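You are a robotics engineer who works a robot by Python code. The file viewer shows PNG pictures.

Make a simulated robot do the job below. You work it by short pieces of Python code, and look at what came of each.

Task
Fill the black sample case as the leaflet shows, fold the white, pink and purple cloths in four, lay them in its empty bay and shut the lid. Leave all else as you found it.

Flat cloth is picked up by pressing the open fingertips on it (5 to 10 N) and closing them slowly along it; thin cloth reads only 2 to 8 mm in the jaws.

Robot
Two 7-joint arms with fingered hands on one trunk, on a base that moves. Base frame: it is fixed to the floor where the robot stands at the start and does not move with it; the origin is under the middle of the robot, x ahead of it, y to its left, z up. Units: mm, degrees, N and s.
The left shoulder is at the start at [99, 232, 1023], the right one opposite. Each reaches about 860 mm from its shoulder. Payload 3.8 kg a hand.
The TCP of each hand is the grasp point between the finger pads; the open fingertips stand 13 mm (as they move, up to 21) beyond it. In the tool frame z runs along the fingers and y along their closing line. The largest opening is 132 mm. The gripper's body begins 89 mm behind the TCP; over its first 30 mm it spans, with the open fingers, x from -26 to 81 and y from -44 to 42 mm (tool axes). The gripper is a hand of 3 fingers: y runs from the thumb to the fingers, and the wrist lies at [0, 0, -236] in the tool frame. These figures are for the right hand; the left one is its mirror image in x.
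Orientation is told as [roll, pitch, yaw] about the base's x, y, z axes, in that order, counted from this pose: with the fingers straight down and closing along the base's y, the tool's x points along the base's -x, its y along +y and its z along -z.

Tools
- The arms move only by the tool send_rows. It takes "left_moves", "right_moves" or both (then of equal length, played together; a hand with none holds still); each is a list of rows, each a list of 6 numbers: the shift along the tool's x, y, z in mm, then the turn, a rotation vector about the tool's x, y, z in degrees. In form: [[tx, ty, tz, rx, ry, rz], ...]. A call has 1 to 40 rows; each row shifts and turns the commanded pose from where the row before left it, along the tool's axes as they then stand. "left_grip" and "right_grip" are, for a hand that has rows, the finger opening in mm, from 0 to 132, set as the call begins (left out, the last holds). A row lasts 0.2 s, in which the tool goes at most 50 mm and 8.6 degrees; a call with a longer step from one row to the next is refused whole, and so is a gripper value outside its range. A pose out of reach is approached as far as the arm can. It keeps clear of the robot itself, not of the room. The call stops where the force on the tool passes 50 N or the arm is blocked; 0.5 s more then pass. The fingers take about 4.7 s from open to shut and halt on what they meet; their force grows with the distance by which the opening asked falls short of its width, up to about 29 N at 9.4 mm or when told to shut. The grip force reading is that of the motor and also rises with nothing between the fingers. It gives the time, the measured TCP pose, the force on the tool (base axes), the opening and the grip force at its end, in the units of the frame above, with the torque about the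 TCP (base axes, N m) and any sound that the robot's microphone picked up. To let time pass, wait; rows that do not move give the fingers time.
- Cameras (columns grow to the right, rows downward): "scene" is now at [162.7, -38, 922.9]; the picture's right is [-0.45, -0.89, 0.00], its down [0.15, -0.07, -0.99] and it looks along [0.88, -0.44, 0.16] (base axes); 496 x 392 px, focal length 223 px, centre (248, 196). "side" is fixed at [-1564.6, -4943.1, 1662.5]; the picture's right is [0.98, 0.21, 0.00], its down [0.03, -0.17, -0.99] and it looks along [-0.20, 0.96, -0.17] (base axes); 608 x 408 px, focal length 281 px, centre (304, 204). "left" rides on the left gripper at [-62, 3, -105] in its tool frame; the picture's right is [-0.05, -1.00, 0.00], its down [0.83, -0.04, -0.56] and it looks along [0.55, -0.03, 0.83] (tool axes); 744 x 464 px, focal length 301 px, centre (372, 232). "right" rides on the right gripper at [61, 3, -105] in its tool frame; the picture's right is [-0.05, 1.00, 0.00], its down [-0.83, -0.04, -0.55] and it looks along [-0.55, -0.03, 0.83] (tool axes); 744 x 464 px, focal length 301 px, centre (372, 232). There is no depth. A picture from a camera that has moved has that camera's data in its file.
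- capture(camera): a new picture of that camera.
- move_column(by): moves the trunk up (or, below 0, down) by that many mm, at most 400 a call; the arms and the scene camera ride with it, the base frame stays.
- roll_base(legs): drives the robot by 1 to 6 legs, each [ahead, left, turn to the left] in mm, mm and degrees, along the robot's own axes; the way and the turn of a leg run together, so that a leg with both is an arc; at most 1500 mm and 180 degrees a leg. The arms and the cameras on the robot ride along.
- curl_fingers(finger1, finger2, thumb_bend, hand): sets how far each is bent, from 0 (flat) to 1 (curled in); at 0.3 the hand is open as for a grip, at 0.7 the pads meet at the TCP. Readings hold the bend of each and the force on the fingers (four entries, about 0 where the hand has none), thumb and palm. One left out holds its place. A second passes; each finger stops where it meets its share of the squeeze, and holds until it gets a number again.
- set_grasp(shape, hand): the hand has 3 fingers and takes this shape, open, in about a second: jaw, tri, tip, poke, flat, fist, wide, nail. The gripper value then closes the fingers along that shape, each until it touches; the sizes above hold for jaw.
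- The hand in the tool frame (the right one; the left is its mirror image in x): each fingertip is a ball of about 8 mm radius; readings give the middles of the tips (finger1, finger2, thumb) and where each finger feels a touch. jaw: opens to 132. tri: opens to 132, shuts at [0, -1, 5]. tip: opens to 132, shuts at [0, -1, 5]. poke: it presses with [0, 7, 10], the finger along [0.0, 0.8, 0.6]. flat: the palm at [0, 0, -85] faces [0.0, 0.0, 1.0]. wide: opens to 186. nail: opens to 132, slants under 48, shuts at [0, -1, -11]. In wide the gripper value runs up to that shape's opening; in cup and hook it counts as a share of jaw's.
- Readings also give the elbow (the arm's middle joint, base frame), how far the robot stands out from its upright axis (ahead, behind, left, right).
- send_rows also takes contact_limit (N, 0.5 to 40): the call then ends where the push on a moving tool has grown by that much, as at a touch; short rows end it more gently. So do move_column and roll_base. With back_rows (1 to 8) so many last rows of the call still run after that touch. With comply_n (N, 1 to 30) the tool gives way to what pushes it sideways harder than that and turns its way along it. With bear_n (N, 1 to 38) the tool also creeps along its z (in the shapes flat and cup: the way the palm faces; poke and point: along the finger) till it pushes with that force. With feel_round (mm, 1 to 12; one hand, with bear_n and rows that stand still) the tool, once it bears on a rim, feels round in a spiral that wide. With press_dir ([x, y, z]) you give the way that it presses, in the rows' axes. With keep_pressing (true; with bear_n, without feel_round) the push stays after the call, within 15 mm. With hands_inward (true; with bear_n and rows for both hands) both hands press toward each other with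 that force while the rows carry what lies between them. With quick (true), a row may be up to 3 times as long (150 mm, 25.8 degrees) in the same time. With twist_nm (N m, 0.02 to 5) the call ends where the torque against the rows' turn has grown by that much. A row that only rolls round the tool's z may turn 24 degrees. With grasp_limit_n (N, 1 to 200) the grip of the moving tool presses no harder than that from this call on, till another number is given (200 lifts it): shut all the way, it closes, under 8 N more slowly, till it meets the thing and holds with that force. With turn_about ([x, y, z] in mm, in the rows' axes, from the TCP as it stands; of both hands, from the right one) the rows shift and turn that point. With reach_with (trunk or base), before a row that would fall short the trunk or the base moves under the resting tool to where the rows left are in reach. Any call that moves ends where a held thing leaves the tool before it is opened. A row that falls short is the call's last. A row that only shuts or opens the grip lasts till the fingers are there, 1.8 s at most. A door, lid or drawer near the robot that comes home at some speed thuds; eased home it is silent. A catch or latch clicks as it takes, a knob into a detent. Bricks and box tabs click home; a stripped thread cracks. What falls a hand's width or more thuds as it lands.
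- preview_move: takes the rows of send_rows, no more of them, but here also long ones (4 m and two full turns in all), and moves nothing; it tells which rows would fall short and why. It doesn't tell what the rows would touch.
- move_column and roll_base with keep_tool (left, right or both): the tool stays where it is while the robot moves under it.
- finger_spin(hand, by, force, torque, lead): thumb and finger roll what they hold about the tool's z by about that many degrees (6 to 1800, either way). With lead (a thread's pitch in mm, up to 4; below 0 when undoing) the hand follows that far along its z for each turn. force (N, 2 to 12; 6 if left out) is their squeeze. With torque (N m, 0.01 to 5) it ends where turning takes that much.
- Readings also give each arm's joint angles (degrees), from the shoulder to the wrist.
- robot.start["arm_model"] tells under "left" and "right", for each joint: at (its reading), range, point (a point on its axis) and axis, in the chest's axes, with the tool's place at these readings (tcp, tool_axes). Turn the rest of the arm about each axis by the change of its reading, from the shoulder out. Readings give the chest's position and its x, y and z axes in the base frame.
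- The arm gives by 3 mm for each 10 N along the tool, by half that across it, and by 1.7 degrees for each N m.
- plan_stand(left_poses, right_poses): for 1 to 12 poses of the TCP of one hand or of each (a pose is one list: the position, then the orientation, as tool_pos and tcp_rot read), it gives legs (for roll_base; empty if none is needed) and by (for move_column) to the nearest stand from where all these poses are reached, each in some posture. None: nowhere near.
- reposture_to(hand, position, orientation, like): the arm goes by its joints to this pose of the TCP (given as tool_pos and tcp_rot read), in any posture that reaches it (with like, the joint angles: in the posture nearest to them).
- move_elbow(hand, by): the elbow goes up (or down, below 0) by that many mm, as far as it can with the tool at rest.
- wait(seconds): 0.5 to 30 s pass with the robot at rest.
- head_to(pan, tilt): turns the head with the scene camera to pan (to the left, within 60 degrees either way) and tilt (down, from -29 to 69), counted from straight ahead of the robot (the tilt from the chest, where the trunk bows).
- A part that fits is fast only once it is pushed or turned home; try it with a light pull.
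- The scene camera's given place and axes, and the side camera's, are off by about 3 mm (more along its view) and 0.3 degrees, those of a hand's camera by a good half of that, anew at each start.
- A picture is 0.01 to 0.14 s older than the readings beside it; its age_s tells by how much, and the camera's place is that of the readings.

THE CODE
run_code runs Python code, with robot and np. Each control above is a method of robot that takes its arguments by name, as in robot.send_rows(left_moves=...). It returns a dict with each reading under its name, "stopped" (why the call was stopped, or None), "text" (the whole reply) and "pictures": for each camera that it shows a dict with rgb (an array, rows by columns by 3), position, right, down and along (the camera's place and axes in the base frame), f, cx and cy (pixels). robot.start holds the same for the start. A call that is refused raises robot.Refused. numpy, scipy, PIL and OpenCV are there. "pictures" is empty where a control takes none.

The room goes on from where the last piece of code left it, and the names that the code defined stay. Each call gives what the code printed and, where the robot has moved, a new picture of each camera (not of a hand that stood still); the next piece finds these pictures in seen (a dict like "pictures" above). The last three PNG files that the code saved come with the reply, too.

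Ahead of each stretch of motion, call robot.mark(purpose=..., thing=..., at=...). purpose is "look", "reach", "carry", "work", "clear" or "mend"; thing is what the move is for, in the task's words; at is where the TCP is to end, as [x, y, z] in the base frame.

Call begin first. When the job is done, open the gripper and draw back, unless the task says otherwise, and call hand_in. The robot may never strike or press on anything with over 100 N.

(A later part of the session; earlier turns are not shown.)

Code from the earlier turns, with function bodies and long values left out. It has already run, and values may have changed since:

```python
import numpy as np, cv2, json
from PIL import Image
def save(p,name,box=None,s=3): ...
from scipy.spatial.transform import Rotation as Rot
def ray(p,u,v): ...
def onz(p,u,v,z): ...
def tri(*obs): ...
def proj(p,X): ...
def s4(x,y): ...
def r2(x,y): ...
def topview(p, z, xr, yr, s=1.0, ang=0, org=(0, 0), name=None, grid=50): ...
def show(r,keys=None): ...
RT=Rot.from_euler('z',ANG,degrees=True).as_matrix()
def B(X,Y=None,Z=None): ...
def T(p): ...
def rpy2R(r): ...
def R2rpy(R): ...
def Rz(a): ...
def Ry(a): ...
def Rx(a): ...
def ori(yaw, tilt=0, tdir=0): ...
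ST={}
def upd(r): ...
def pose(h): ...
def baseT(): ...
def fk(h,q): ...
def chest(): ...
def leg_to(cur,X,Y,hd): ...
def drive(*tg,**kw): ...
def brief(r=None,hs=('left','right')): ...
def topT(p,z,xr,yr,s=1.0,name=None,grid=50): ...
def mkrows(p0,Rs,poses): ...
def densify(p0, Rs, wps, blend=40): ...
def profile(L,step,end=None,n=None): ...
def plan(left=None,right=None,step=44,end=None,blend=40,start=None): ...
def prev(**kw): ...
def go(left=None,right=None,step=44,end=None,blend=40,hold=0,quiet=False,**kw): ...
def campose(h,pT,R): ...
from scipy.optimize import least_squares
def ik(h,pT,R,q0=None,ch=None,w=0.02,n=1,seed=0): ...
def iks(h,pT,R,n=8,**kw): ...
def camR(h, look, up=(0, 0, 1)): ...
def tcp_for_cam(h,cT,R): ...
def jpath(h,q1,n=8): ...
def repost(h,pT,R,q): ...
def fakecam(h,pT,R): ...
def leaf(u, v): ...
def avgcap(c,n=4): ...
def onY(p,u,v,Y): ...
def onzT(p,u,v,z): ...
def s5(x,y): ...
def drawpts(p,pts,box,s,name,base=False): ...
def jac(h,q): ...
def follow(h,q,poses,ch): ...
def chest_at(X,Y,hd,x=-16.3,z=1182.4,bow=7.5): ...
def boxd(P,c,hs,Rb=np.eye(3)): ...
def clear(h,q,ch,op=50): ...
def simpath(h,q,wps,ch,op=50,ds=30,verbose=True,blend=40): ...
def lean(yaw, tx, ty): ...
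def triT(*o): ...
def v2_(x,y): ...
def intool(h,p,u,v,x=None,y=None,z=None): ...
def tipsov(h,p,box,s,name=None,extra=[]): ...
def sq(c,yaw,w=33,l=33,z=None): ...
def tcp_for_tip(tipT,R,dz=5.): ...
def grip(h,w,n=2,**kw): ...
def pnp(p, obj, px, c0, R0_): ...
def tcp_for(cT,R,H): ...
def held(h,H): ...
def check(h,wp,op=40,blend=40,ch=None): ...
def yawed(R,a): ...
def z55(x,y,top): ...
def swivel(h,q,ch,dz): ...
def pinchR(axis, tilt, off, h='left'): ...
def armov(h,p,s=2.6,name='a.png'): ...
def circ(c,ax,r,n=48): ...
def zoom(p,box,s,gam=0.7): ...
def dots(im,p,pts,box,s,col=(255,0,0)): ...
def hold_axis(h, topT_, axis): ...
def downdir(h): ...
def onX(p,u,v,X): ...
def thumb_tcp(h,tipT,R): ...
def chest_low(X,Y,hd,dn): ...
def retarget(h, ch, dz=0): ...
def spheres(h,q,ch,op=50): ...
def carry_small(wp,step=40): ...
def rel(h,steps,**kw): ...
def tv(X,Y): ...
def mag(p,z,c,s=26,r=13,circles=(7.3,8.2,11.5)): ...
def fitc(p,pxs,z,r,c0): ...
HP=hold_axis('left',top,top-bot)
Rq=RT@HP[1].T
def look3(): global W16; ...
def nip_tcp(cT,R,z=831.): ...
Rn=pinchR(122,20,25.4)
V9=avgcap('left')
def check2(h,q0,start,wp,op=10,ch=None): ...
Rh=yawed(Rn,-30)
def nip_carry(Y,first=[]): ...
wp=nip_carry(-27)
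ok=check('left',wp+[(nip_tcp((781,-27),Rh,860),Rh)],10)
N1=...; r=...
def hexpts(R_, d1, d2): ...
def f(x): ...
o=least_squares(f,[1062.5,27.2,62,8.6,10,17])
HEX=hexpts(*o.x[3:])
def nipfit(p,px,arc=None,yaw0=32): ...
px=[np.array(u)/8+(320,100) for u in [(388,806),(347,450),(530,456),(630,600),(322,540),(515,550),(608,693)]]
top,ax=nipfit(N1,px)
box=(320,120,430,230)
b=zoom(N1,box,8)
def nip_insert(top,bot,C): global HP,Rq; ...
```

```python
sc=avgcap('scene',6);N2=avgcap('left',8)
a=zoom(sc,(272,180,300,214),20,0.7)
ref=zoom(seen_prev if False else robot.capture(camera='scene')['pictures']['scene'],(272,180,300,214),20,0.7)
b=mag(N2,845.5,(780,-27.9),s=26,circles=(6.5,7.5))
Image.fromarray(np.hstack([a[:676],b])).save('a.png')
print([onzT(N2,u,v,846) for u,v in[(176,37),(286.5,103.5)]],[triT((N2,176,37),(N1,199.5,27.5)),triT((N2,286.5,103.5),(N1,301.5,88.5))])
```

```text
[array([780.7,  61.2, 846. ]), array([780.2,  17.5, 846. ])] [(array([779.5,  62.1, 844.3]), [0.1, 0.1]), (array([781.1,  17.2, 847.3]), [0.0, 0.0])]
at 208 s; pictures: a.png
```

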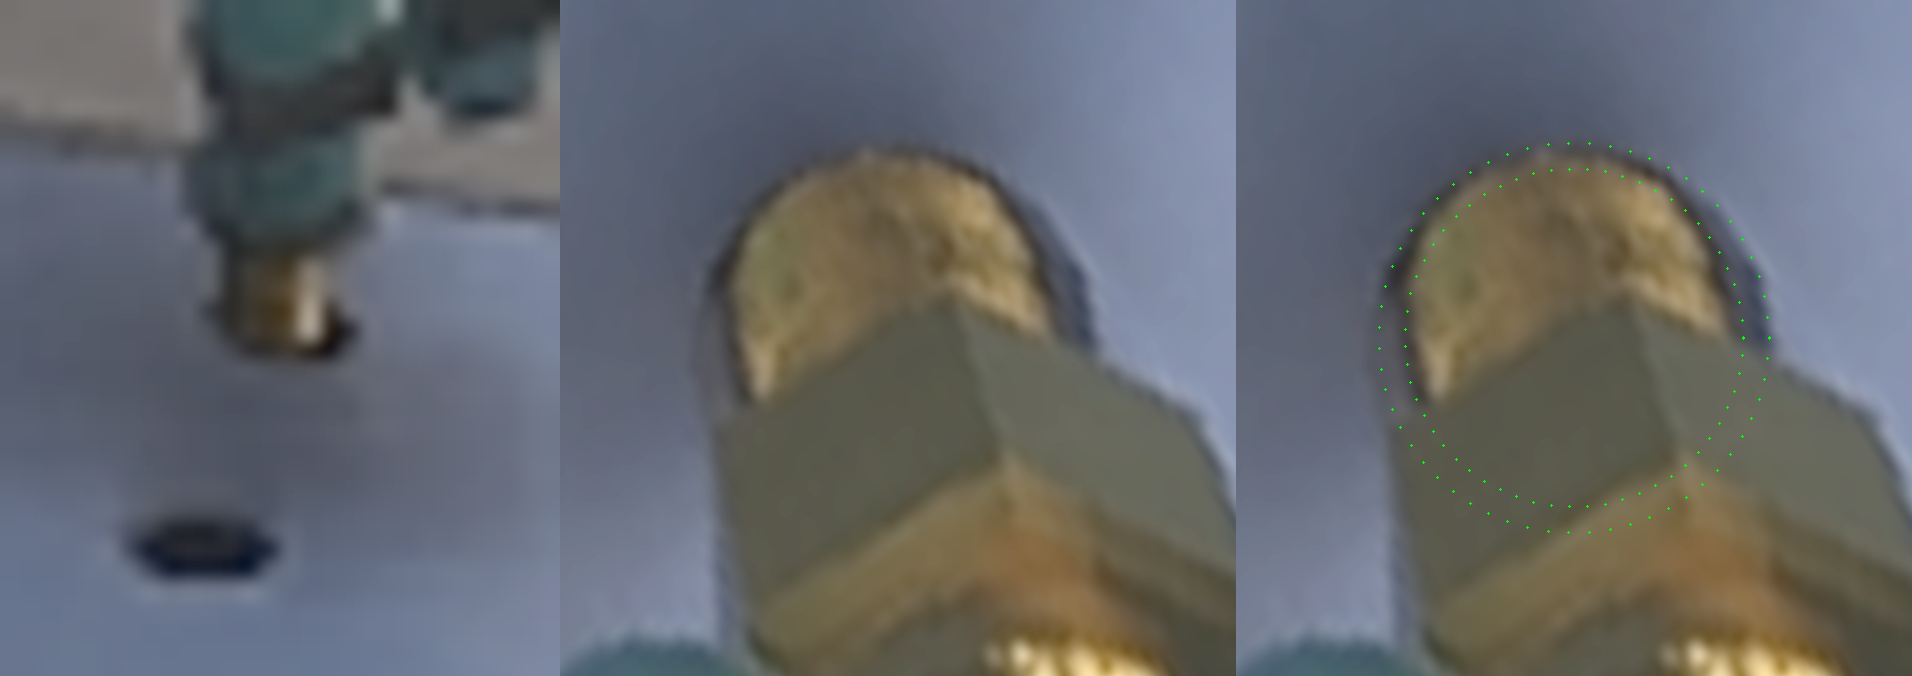

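```python
r=rel('left',[(-0.4,-0.1,0.8),(-0.5,-0.1,0),(0,0,-1)]+[(0,0,-2)]*6,contact_limit=2.5)
print(r['stopped'] is not None,held('left',HP),T(ST['left_ft_force']),ST['left_finger forces'])
N2=avgcap('left');Image.fromarray(zoom(N2,(320,120,430,230),6)).save('a.png')
```

```text
True (array([778.3, -28.3, 872.1]), array([-0.2, -0.2, -0. ])) [-0.2 -0.2  0.7] [5.8, 0.0, 0.0, 0.1, 6.3, 0.0]
at 209 s; pictures: scene, side, a.png
```

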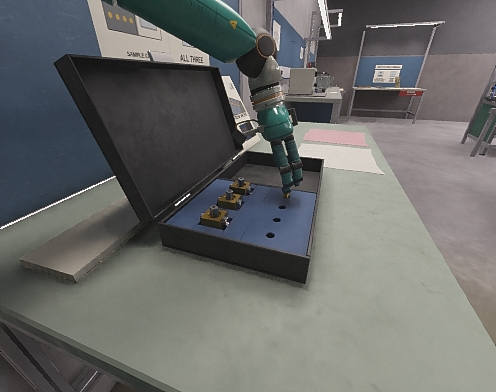

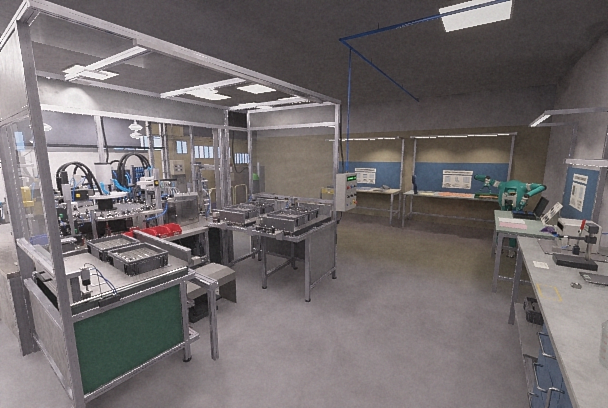

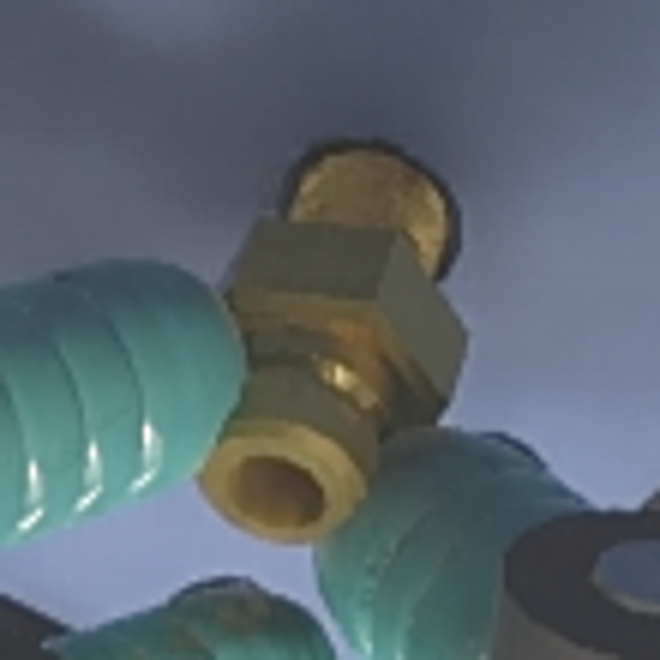

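```python
def look_n(C,box):
    global N2
    sc=avgcap('scene',6);N2=avgcap('left',8)
    a=zoom(sc,box,26,0.7);b=mag(N2,845.5,C,s=30,r=11,circles=(5.8,7.5))
    Image.fromarray(np.hstack([a[:660],b])).save('a.png')
look_n((780,-27.9),(276,184,296,210))
```

```text
at 209 s; pictures: a.png
```

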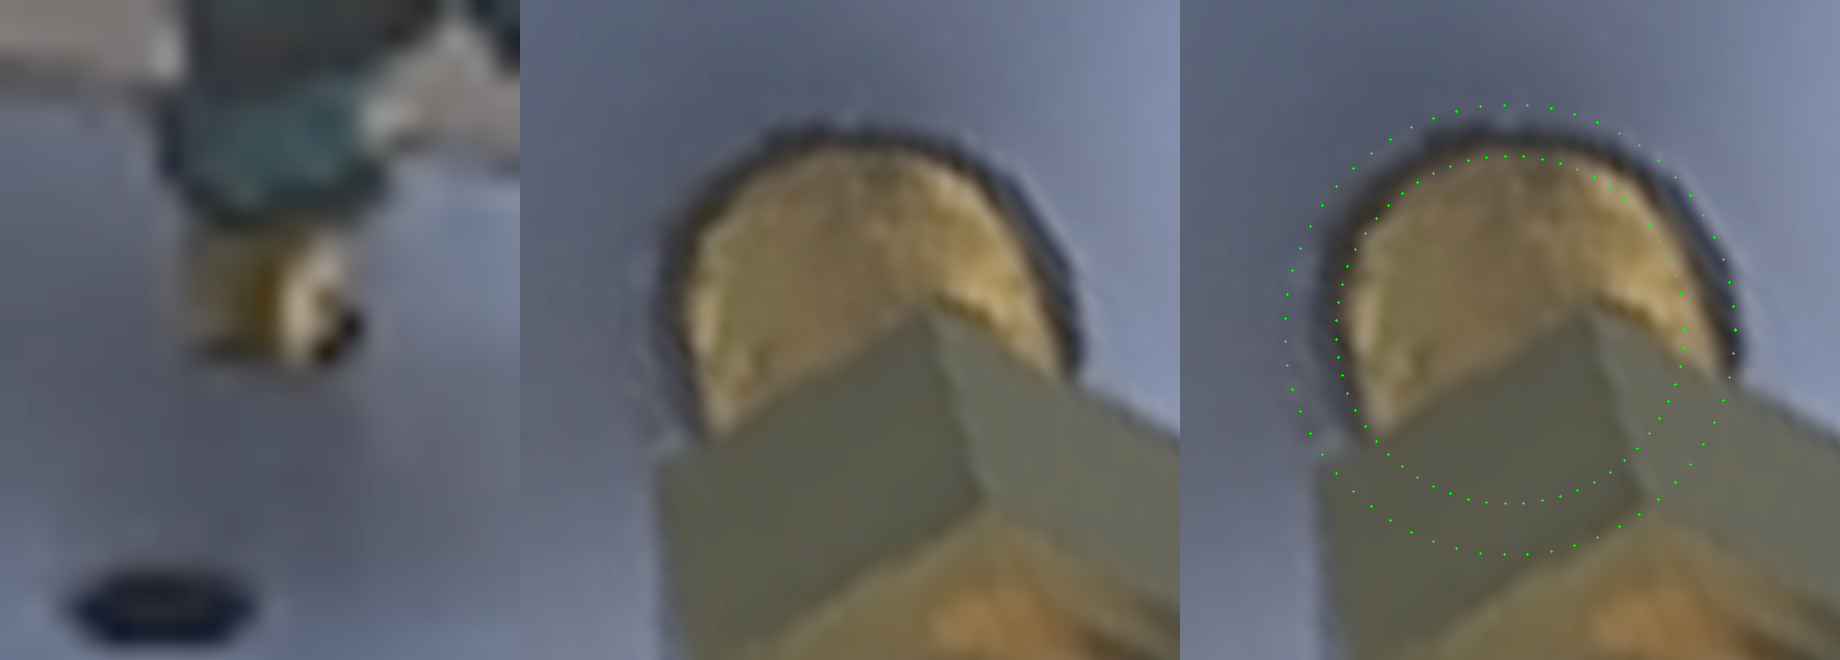

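```python
import inspect
print(pose('left'))
print(held('left',HP))
```

```text
(array([ 710.7, -310.4,  875.2]), array([[-1. , -0.1, -0.3],
       [-0.1,  1. ,  0.1],
       [ 0.3,  0.2, -0.9]]))
(array([778.3, -28.3, 872.1]), array([-0.2, -0.2, -0. ]))
at 209 s; pictures: none, as the robot has not moved
```

```python
p=avgcap('left',8);sc=avgcap('scene',6)
Image.fromarray(zoom(p,(320,120,430,230),7)).save('b.png')
Image.fromarray(mag(p,845.5,(780,-27.9),s=30,r=11,circles=(5.8,7.5))).save('a.png')
Image.fromarray(sc['rgb'].astype(np.uint8)).resize((992,784)).save('c.png')
print(T(ST['left_ft_force']),ST['left_finger forces'],ST.get('left_opening'))
print({k:v for k,v in ST.items() if k.startswith('left')})
```

```text
[-0.2 -0.2  0.7] [5.8, 0.0, 0.0, 0.1, 6.3, 0.0] 1.6
{'left_tool_pos': [710.7, -310.4, 875.2], 'left_tcp_rot': [10.0, 16.3, 7.9], 'left_ft_force': [-0.3, -0.1, 0.7], 'left_wrist_torque': [0.01, -0.01, 0.01], 'left_opening': 1.6, 'left_gripper_force': 5.5, 'left_shape': 'tip', 'left_bend': [0.67, 0.72, 0.7], 'left_finger forces': [5.8, 0.0, 0.0, 0.1, 6.3, 0.0], 'left_fingertips': [[-12.2, 12.7, 6.4], [12.0, 4.5, 3.0], [0.5, -8.7, 4.5]], 'left_joint angles': [87.7, 63.6, -97.5, 78.0, -61.9, 52.6, 69.6], 'left_elbow': [1031.9, -226.9, 1215.1], "left joints allow a turn about the tool's z of": [240.0, -130.0], 'left_mean force': [0.05, -0.29, 1.26], 'left_touch': [[-8.4, 7.9, 7.0], None, [-4.3, -4.4, 5.6]]}
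at 209 s; pictures: b.png, a.png, c.png
```

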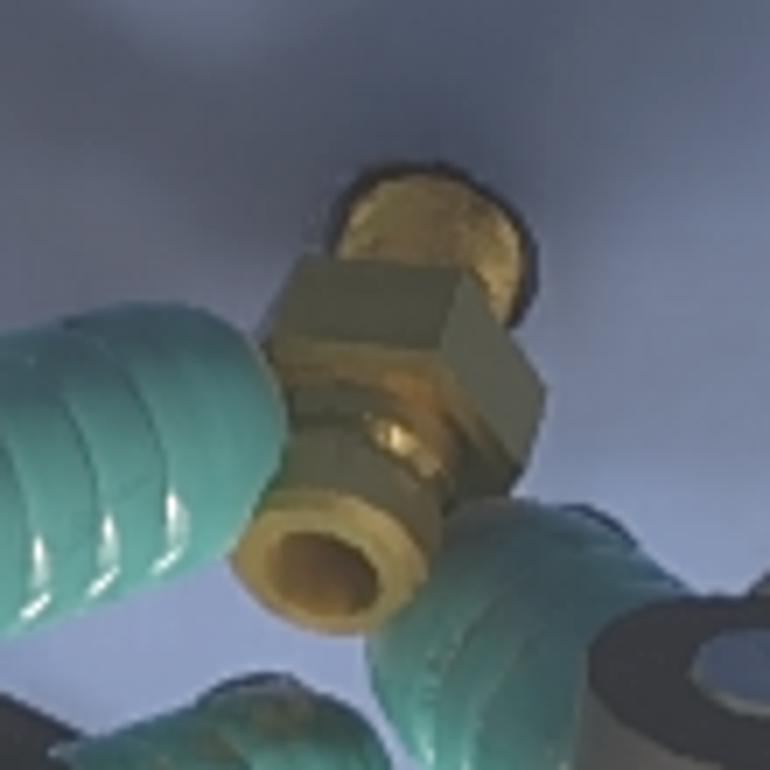

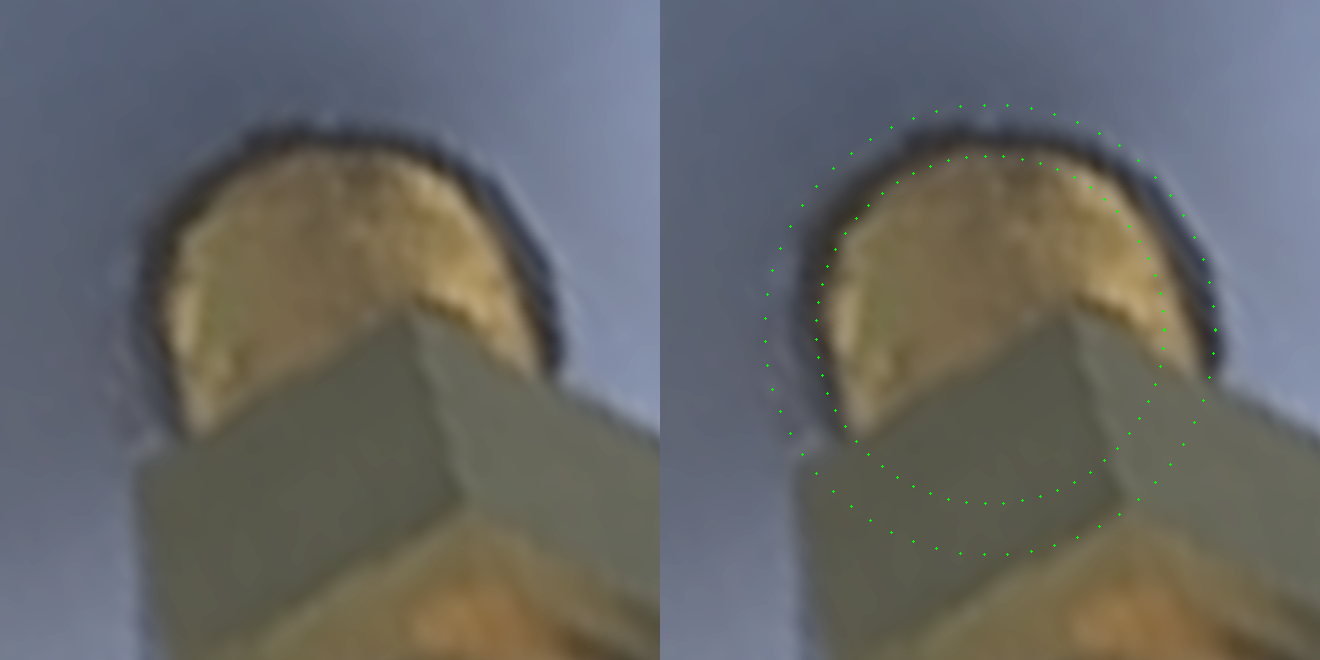

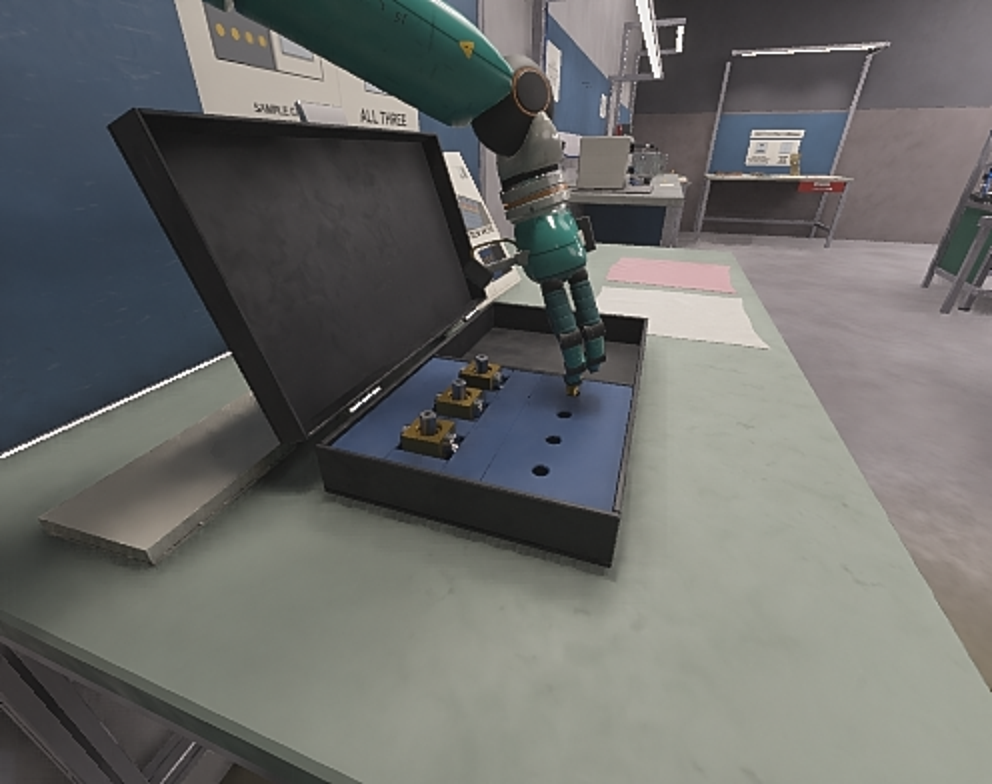

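```python
robot.mark(purpose="work",thing="nipple",at=list(B(T(pose('left')[0])+np.array([0,0,-9]))))
r=rel('left',[(-0.1,0.2,-1.5)]+[(0,0,-1.5)]*6,contact_limit=6)
print(r['stopped'],held('left',HP),T(ST['left_ft_force']),ST['left_finger forces'])
p=avgcap('left',8)
Image.fromarray(zoom(p,(320,120,430,230),7)).save('b.png')
Image.fromarray(mag(p,845.5,(780,-27.9),s=30,r=11,circles=(5.8,7.5))).save('a.png')
```

```text
stopped in row 5 (left hand): the force on the tool changed by as much as was asked; the commanded pose now lies on the row's line, as far along as the tool got (array([778.3, -28. , 871.6]), array([-0.2, -0.2,  0.1])) [-0.4 -0.8  1.7] [8.0, 0.1, 0.0, 0.0, 8.2, 0.0]
at 211 s; pictures: scene, side, b.png, a.png
```

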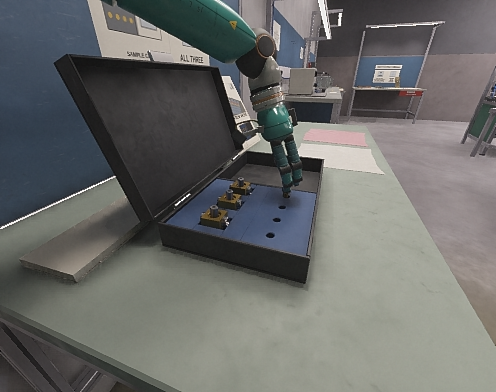

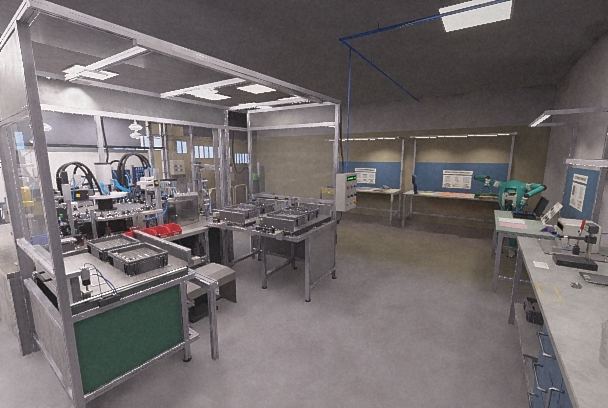

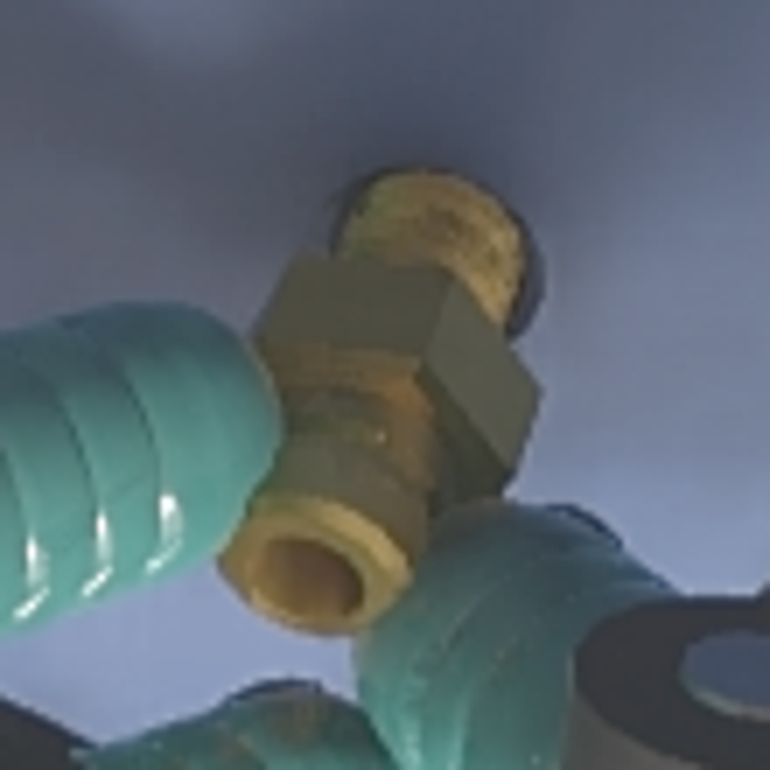

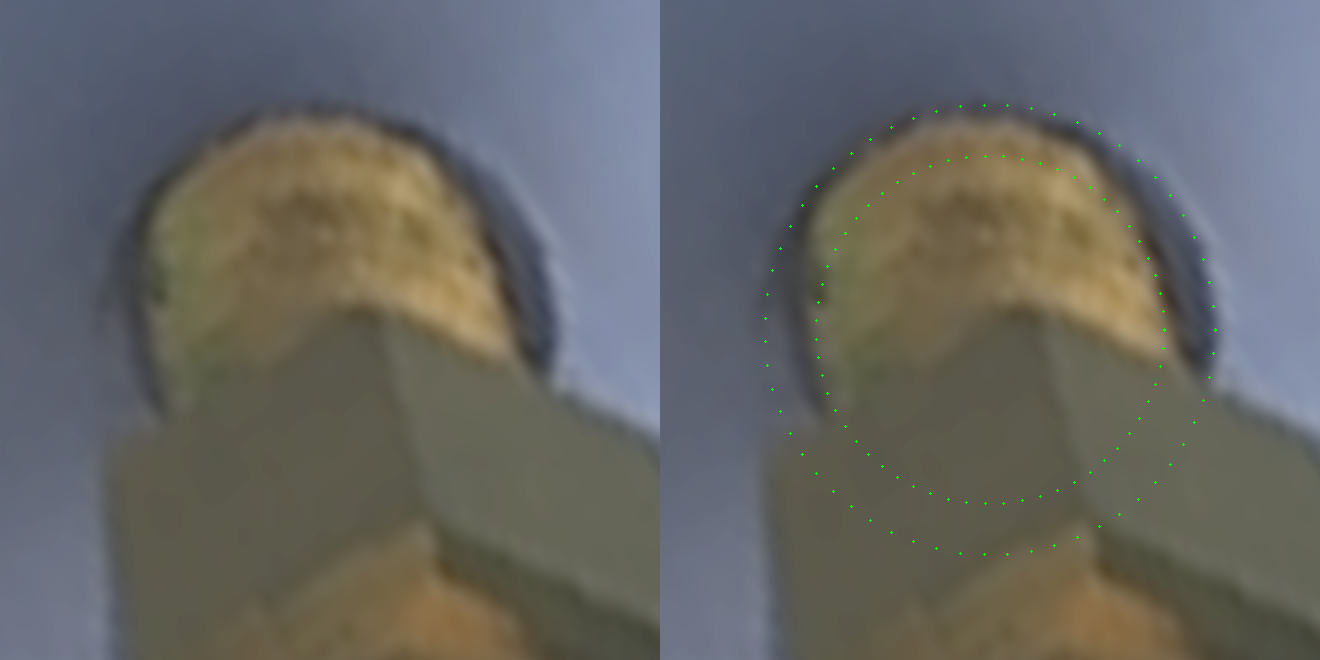

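```python
print(HEX)
print(T(p['position']), 'rel to hole', T(p['position'])-np.array([780,-27.9,846]))
z=zoom(p,(335,130,410,220),12)
Image.fromarray(z).save('a.png')
sc=avgcap('scene',10)
print(T(sc['position']), proj(sc,B(np.array([780,-27.9,846]))))
Image.fromarray(zoom(sc,(272,182,302,212),26,0.7)).save('b.png')
```

```text
[(0, 0, 0), (np.float64(8.606169237079385), np.float64(4.968774125719258), np.float64(-16.836721280900562)), (np.float64(8.606169237079385), np.float64(-4.968774125719258), np.float64(-16.836721280900562)), (np.float64(6.084993328748279e-16), np.float64(-9.937548251438518), np.float64(-16.836721280900562)), (np.float64(8.606169237079385), np.float64(4.968774125719258), np.float64(-8.988891245339186)), (np.float64(8.606169237079385), np.float64(-4.968774125719258), np.float64(-8.988891245339186)), (np.float64(6.084993328748279e-16), np.float64(-9.937548251438518), np.float64(-8.988891245339186))]
[859.   -2.3 956.5] rel to hole [ 79.   25.6 110.5]
[ 716.8  387.8 1070.2] [283.7 197.7]
at 211 s; pictures: a.png, b.png
```

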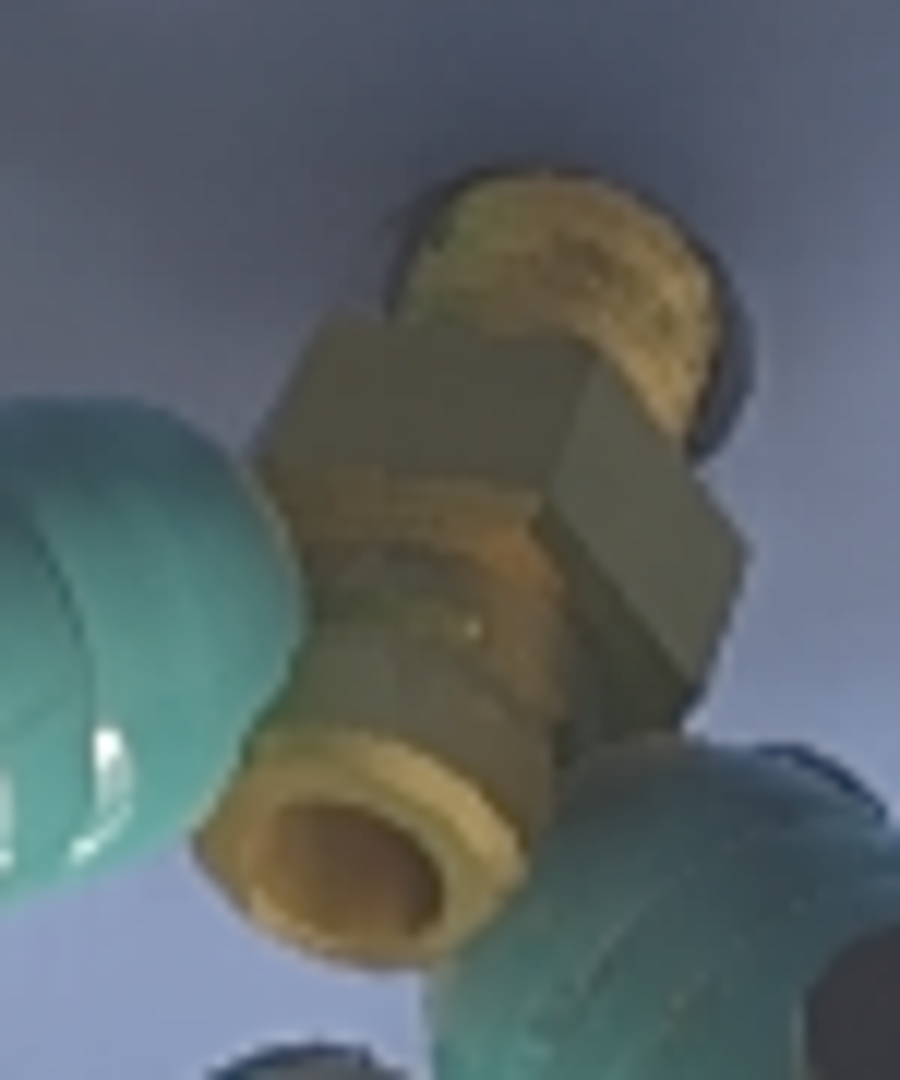

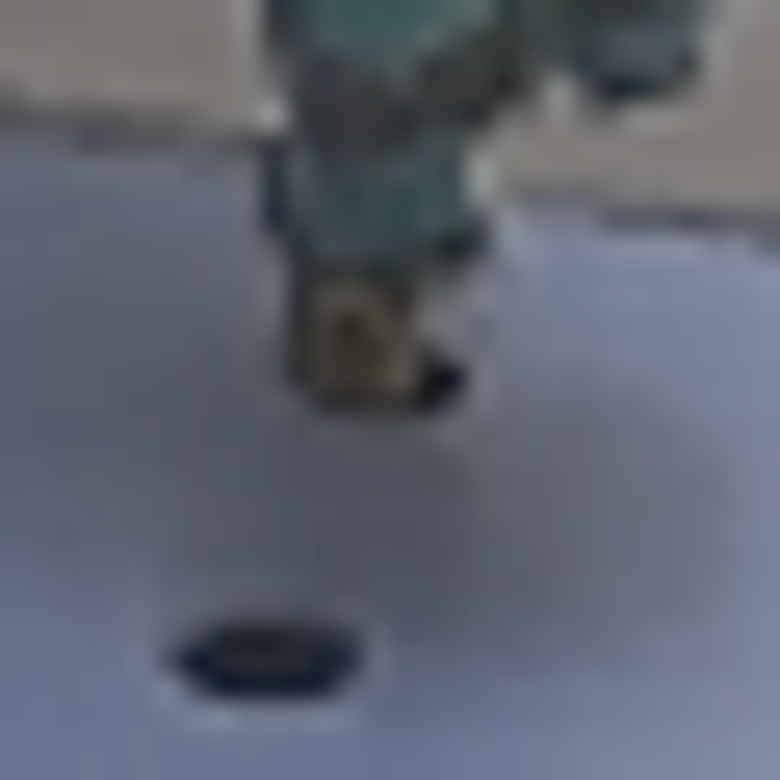

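```python
def zp(pts,o,s): return [(o[0]+x/s-0.5,o[1]+y/s-0.5) for x,y in pts]
px=zp([(350,872),(335,310),(597,340),(747,548),(250,462),(540,492),(693,690)],(335,130),12)
top,ax=nipfit(p,px,yaw0=5)
print(top-27*ax, top-26*ax)
px2=[(a+0.5,b+0.5) for a,b in px]
top,ax=nipfit(p,px2,yaw0=5)
print(top-27*ax)
```

```text
top [776.5 -26.6 871.2] axis deg [-7.   2.1] res 1.2770425839942732
[779.8 -27.6 844.4] [779.7 -27.5 845.4]
top [776.4 -26.8 871.2] axis deg [-7.   2.2] res 1.2607113304502775
[779.7 -27.9 844.4]
at 211 s; pictures: none, as the robot has not moved
```

```python
bot=np.array([781.8,-27.5,846.0]);top=bot+27*ax
HP=hold_axis('left',top,ax);Rq=RT@HP[1].T
C=(780,-27.9)
tgt=tcp_for((*C,846+27+2),Rq,HP)
print(tgt,T(pose('left')[0]),T(Rq[:,2]))
wp=[(T(pose('left')[0])+(0,0,2.5),pose('left')[1],1),(tgt,Rq)]
if check('left',wp,2)>8:
    robot.mark(purpose="mend",thing="nipple",at=list(B(tgt)))
    r=go(left=wp,step=4,quiet=True)
    print(held('left',HP),T(ST['left_ft_force']),ST['left_finger forces'])
    look_n(C,(272,182,302,212))
    Image.fromarray(zoom(N2,(335,130,410,220),12)).save('b.png')
```

```text
[776.7 -33.5 877.1] [774.9 -32.  874.7] [-0.4  0.1 -0.9]
check: least (40, 'lid', 'fore') at [777. -34. 877.] end (40, 'lid', 'fore') margin 51 err 0.2 q [ 83.  65. -93.  76. -55.  53.  61.]
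(array([781. , -28.9, 875.1]), array([ 0. , -0.1, -0.1])) [-0.2 -0.2  0.1] [4.2, 0.1, 0.1, 0.0, 4.6, 0.0]
at 214 s; pictures: scene, left, side, b.png
```

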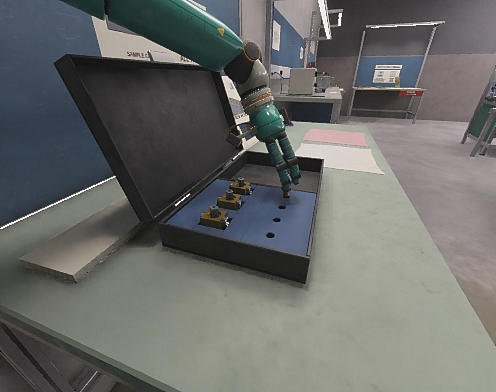

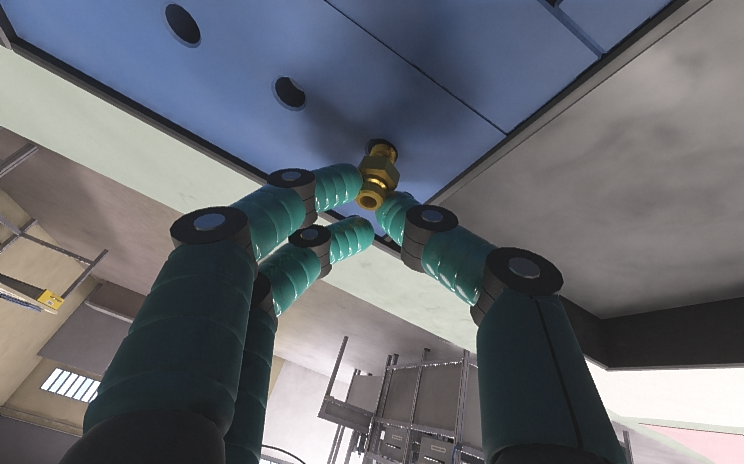

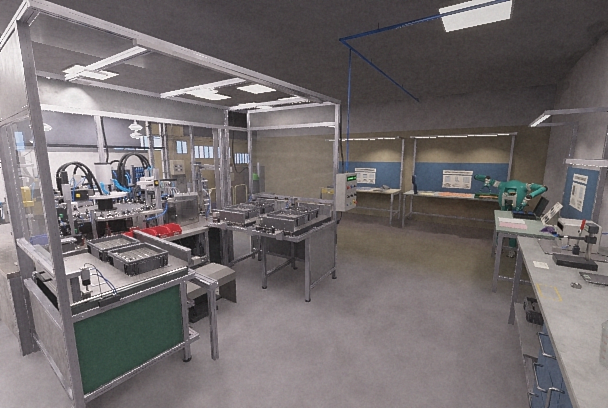

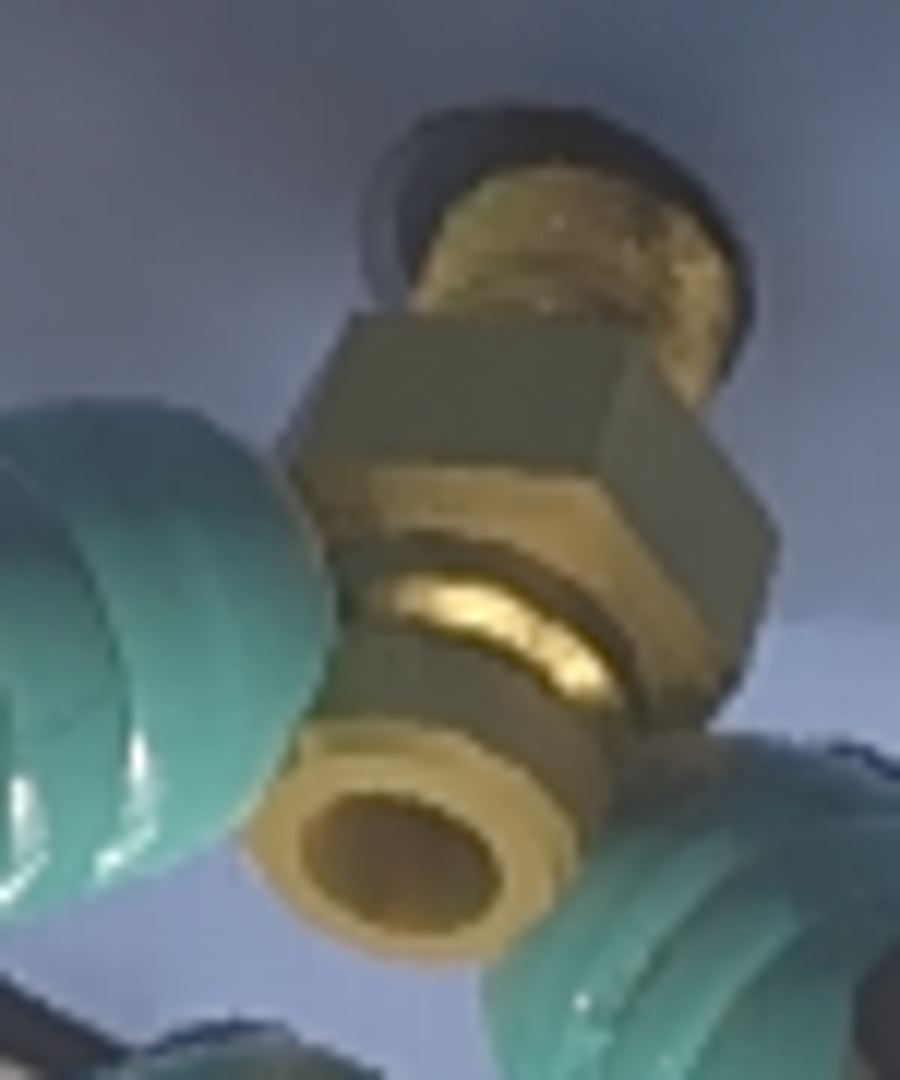

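```python
px=zp([(405,862),(352,313),(632,328),(778,528),(288,465),(598,480),(745,665)],(335,130),12)
top,ax=nipfit(N2,px,yaw0=5)
print(top-27*ax)
look_n(C,(272,182,302,212))
Image.fromarray(mag(N2,848,C,s=30,r=11,circles=(5.8,7.5))).save('b.png')
print(T(N2['position'])-np.array([780,-27.9,846]))
```

```text
top [780.5 -30.3 873.7] axis deg [ 2.9 -3.7] res 1.541063235866659
[779.1 -28.6 846.8]
[ 91.   20.  103.5]
at 214 s; pictures: b.png
```

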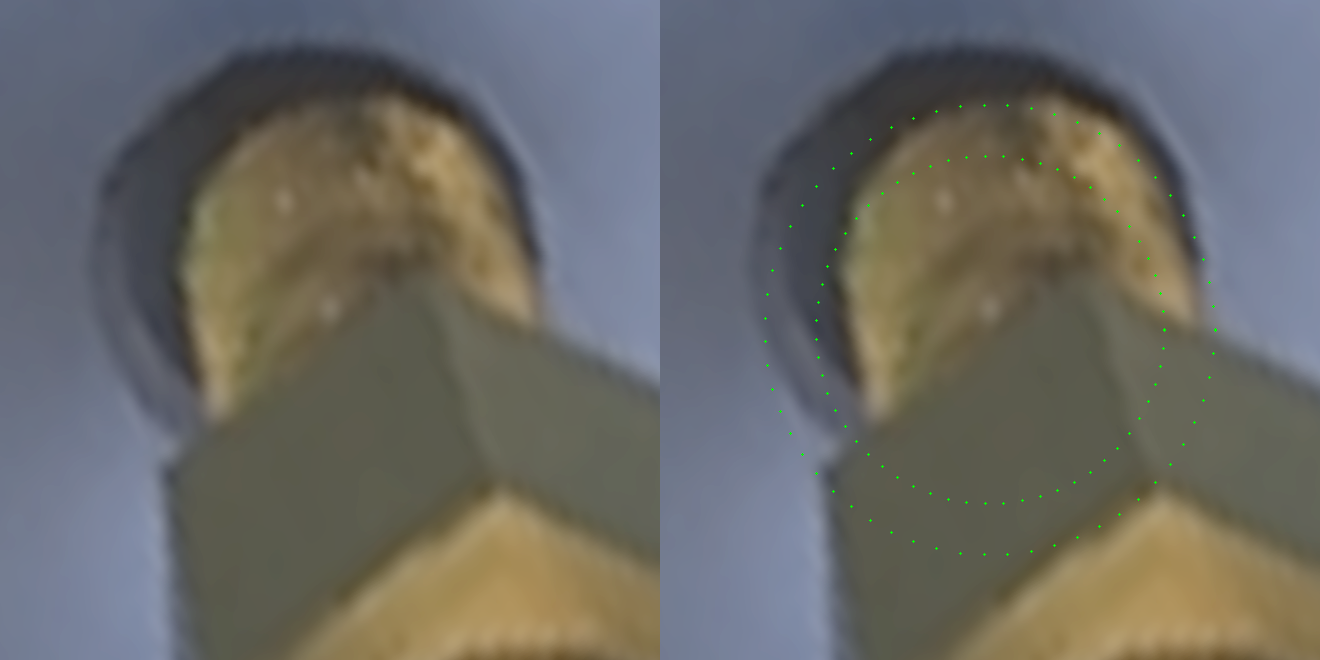

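```python
sc=avgcap('scene',16)
Image.fromarray(zoom(sc,(272,182,302,212),26,0.7)).save('b.png')
a=sc['rgb'].astype(float)
np.set_printoptions(linewidth=200)
print((a[190:200,280:293,0]-a[190:200,280:293,2]).round().astype(int))
print(a[190:200,280:293].mean(2).round().astype(int))
print(a[204:210,276:289].mean(2).round().astype(int))
for Y in (-27.9,17.2,61.8): print(proj(sc,B(np.array([780,Y,846.]))),proj(sc,B(np.array([781,Y,846.]))),proj(sc,B(np.array([780,Y,850.]))))
```

```text
[[-24 -20 -14  -7  -4  -5  -5  -3   0  -2  -9 -19 -23]
 [-24 -23 -16  -7   1   4   5   5   2  -9 -21 -30 -33]
 [-24 -23 -18  -6   4  10  14  15   7 -11 -25 -32 -34]
 [-22 -21 -17  -6   6  13  19  23  11  -9 -24 -30 -32]
 [-20 -20 -15  -5   6  14  21  23  14  -8 -22 -28 -30]
 [-20 -20 -14  -5   5  13  18  21  11  -7 -20 -26 -28]
 [-20 -19 -16  -7   2   8  11  11   4  -8 -19 -24 -25]
 [-19 -18 -17 -12  -6  -2  -1  -1  -5 -12 -19 -22 -23]
 [-18 -18 -18 -16 -13 -12 -11 -11 -12 -15 -19 -21 -21]
 [-18 -17 -17 -17 -17 -16 -16 -15 -16 -16 -19 -20 -21]]
[[ 75  77  42  24  27  24  33  33  47  47  48 117  99]
 [ 70  73  79  31  27  29  29  21  51  81 110 110 106]
 [ 70  68  75  41  27  27  35  57  82  92  93 102 104]
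 [ 67  67  71  34  28  30  33  41 121  92  90  96  99]
 [ 64  66  70  35  26  30  33  63 108  90  92  94  97]
 [ 63  65  67  34  27  36  35  46 107  81  92  91  94]
 [ 61  60  65  30  23  32  34  32  20  26  93  87  91]
 [ 60  59  61  42  14  15  15  15  13  51  88  81  87]
 [ 59  58  58  61  60  55  55  58  58  77  78  78  81]
 [ 59  58  57  56  57  58  59  59  60  65  77  77  77]]
[[ 79  79  70  66  65  63  61  59  56  55  61  60  62]
 [ 82  83  80  61  56  56  56  60  56  67  65  74  77]
 [ 87  80  56  34  22  19  18  34  40  55  83  89  89]
 [ 89  94  40  17  19  20  19  18  12  37  95  87  88]
 [ 89  93  86  47  19  19  19  18  20  73  93  89  90]
 [ 89  90  94  99  91  92  93  93 102  96  89  90  90]]
[283.7 197.7] [283.2 197.6] [283.8 196. ]
[279.2 208.2] [278.7 208.1] [279.4 206.4]
[274.  220.5] [273.5 220.4] [274.1 218.6]
at 214 s; pictures: b.png
```

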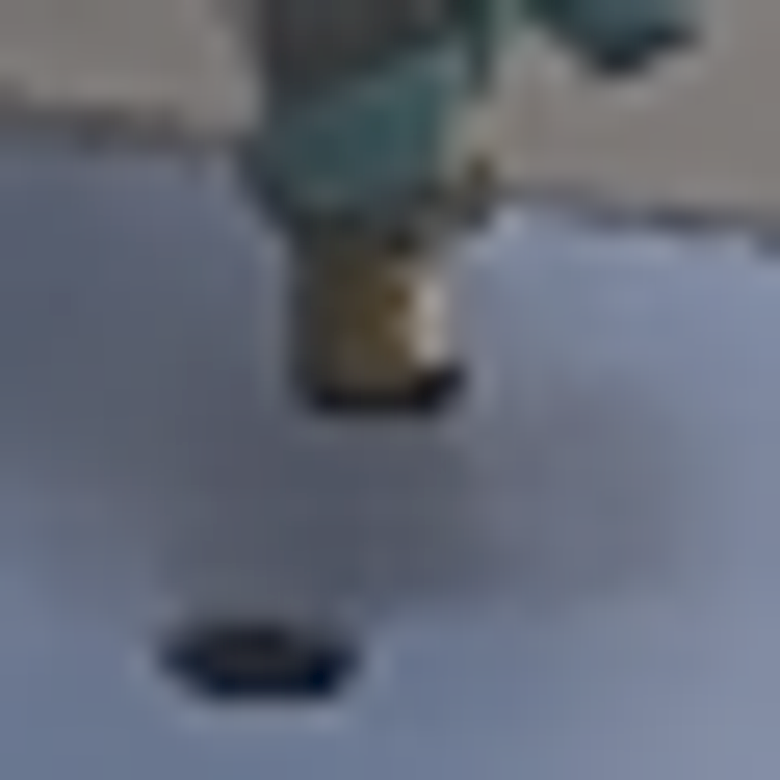

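```python
robot.mark(purpose="work",thing="nipple",at=list(B(tcp_for((*C,863),Rq,HP))))
r=rel('left',[(-1.05,1.0,0),(0,0,0)])
h=held('left',HP)[0];print(h)
e=np.array(C)-h[:2]
r=rel('left',[(e[0]*0.8,e[1]*0.8,-0.5)]+[(0,0,-1.5)]*2+[(0,0,-2.5)]*4,contact_limit=3)
print(r['stopped'],held('left',HP),T(ST['left_ft_force']),ST['left_finger forces'])
p=avgcap('left',8)
Image.fromarray(zoom(p,(335,130,410,220),12)).save('b.png')
Image.fromarray(mag(p,845.5,C,s=30,r=11,circles=(5.8,7.5))).save('a.png')
```

```text
[780.1 -27.3 874.4]
None (array([779.5, -27.5, 862. ]), array([ 0. , -0.1, -0.1])) [-0.3 -0.1  1.1] [5.1, 0.0, 0.0, 0.0, 5.3, 0.0]
at 216 s; pictures: scene, left, side, b.png, a.png
```

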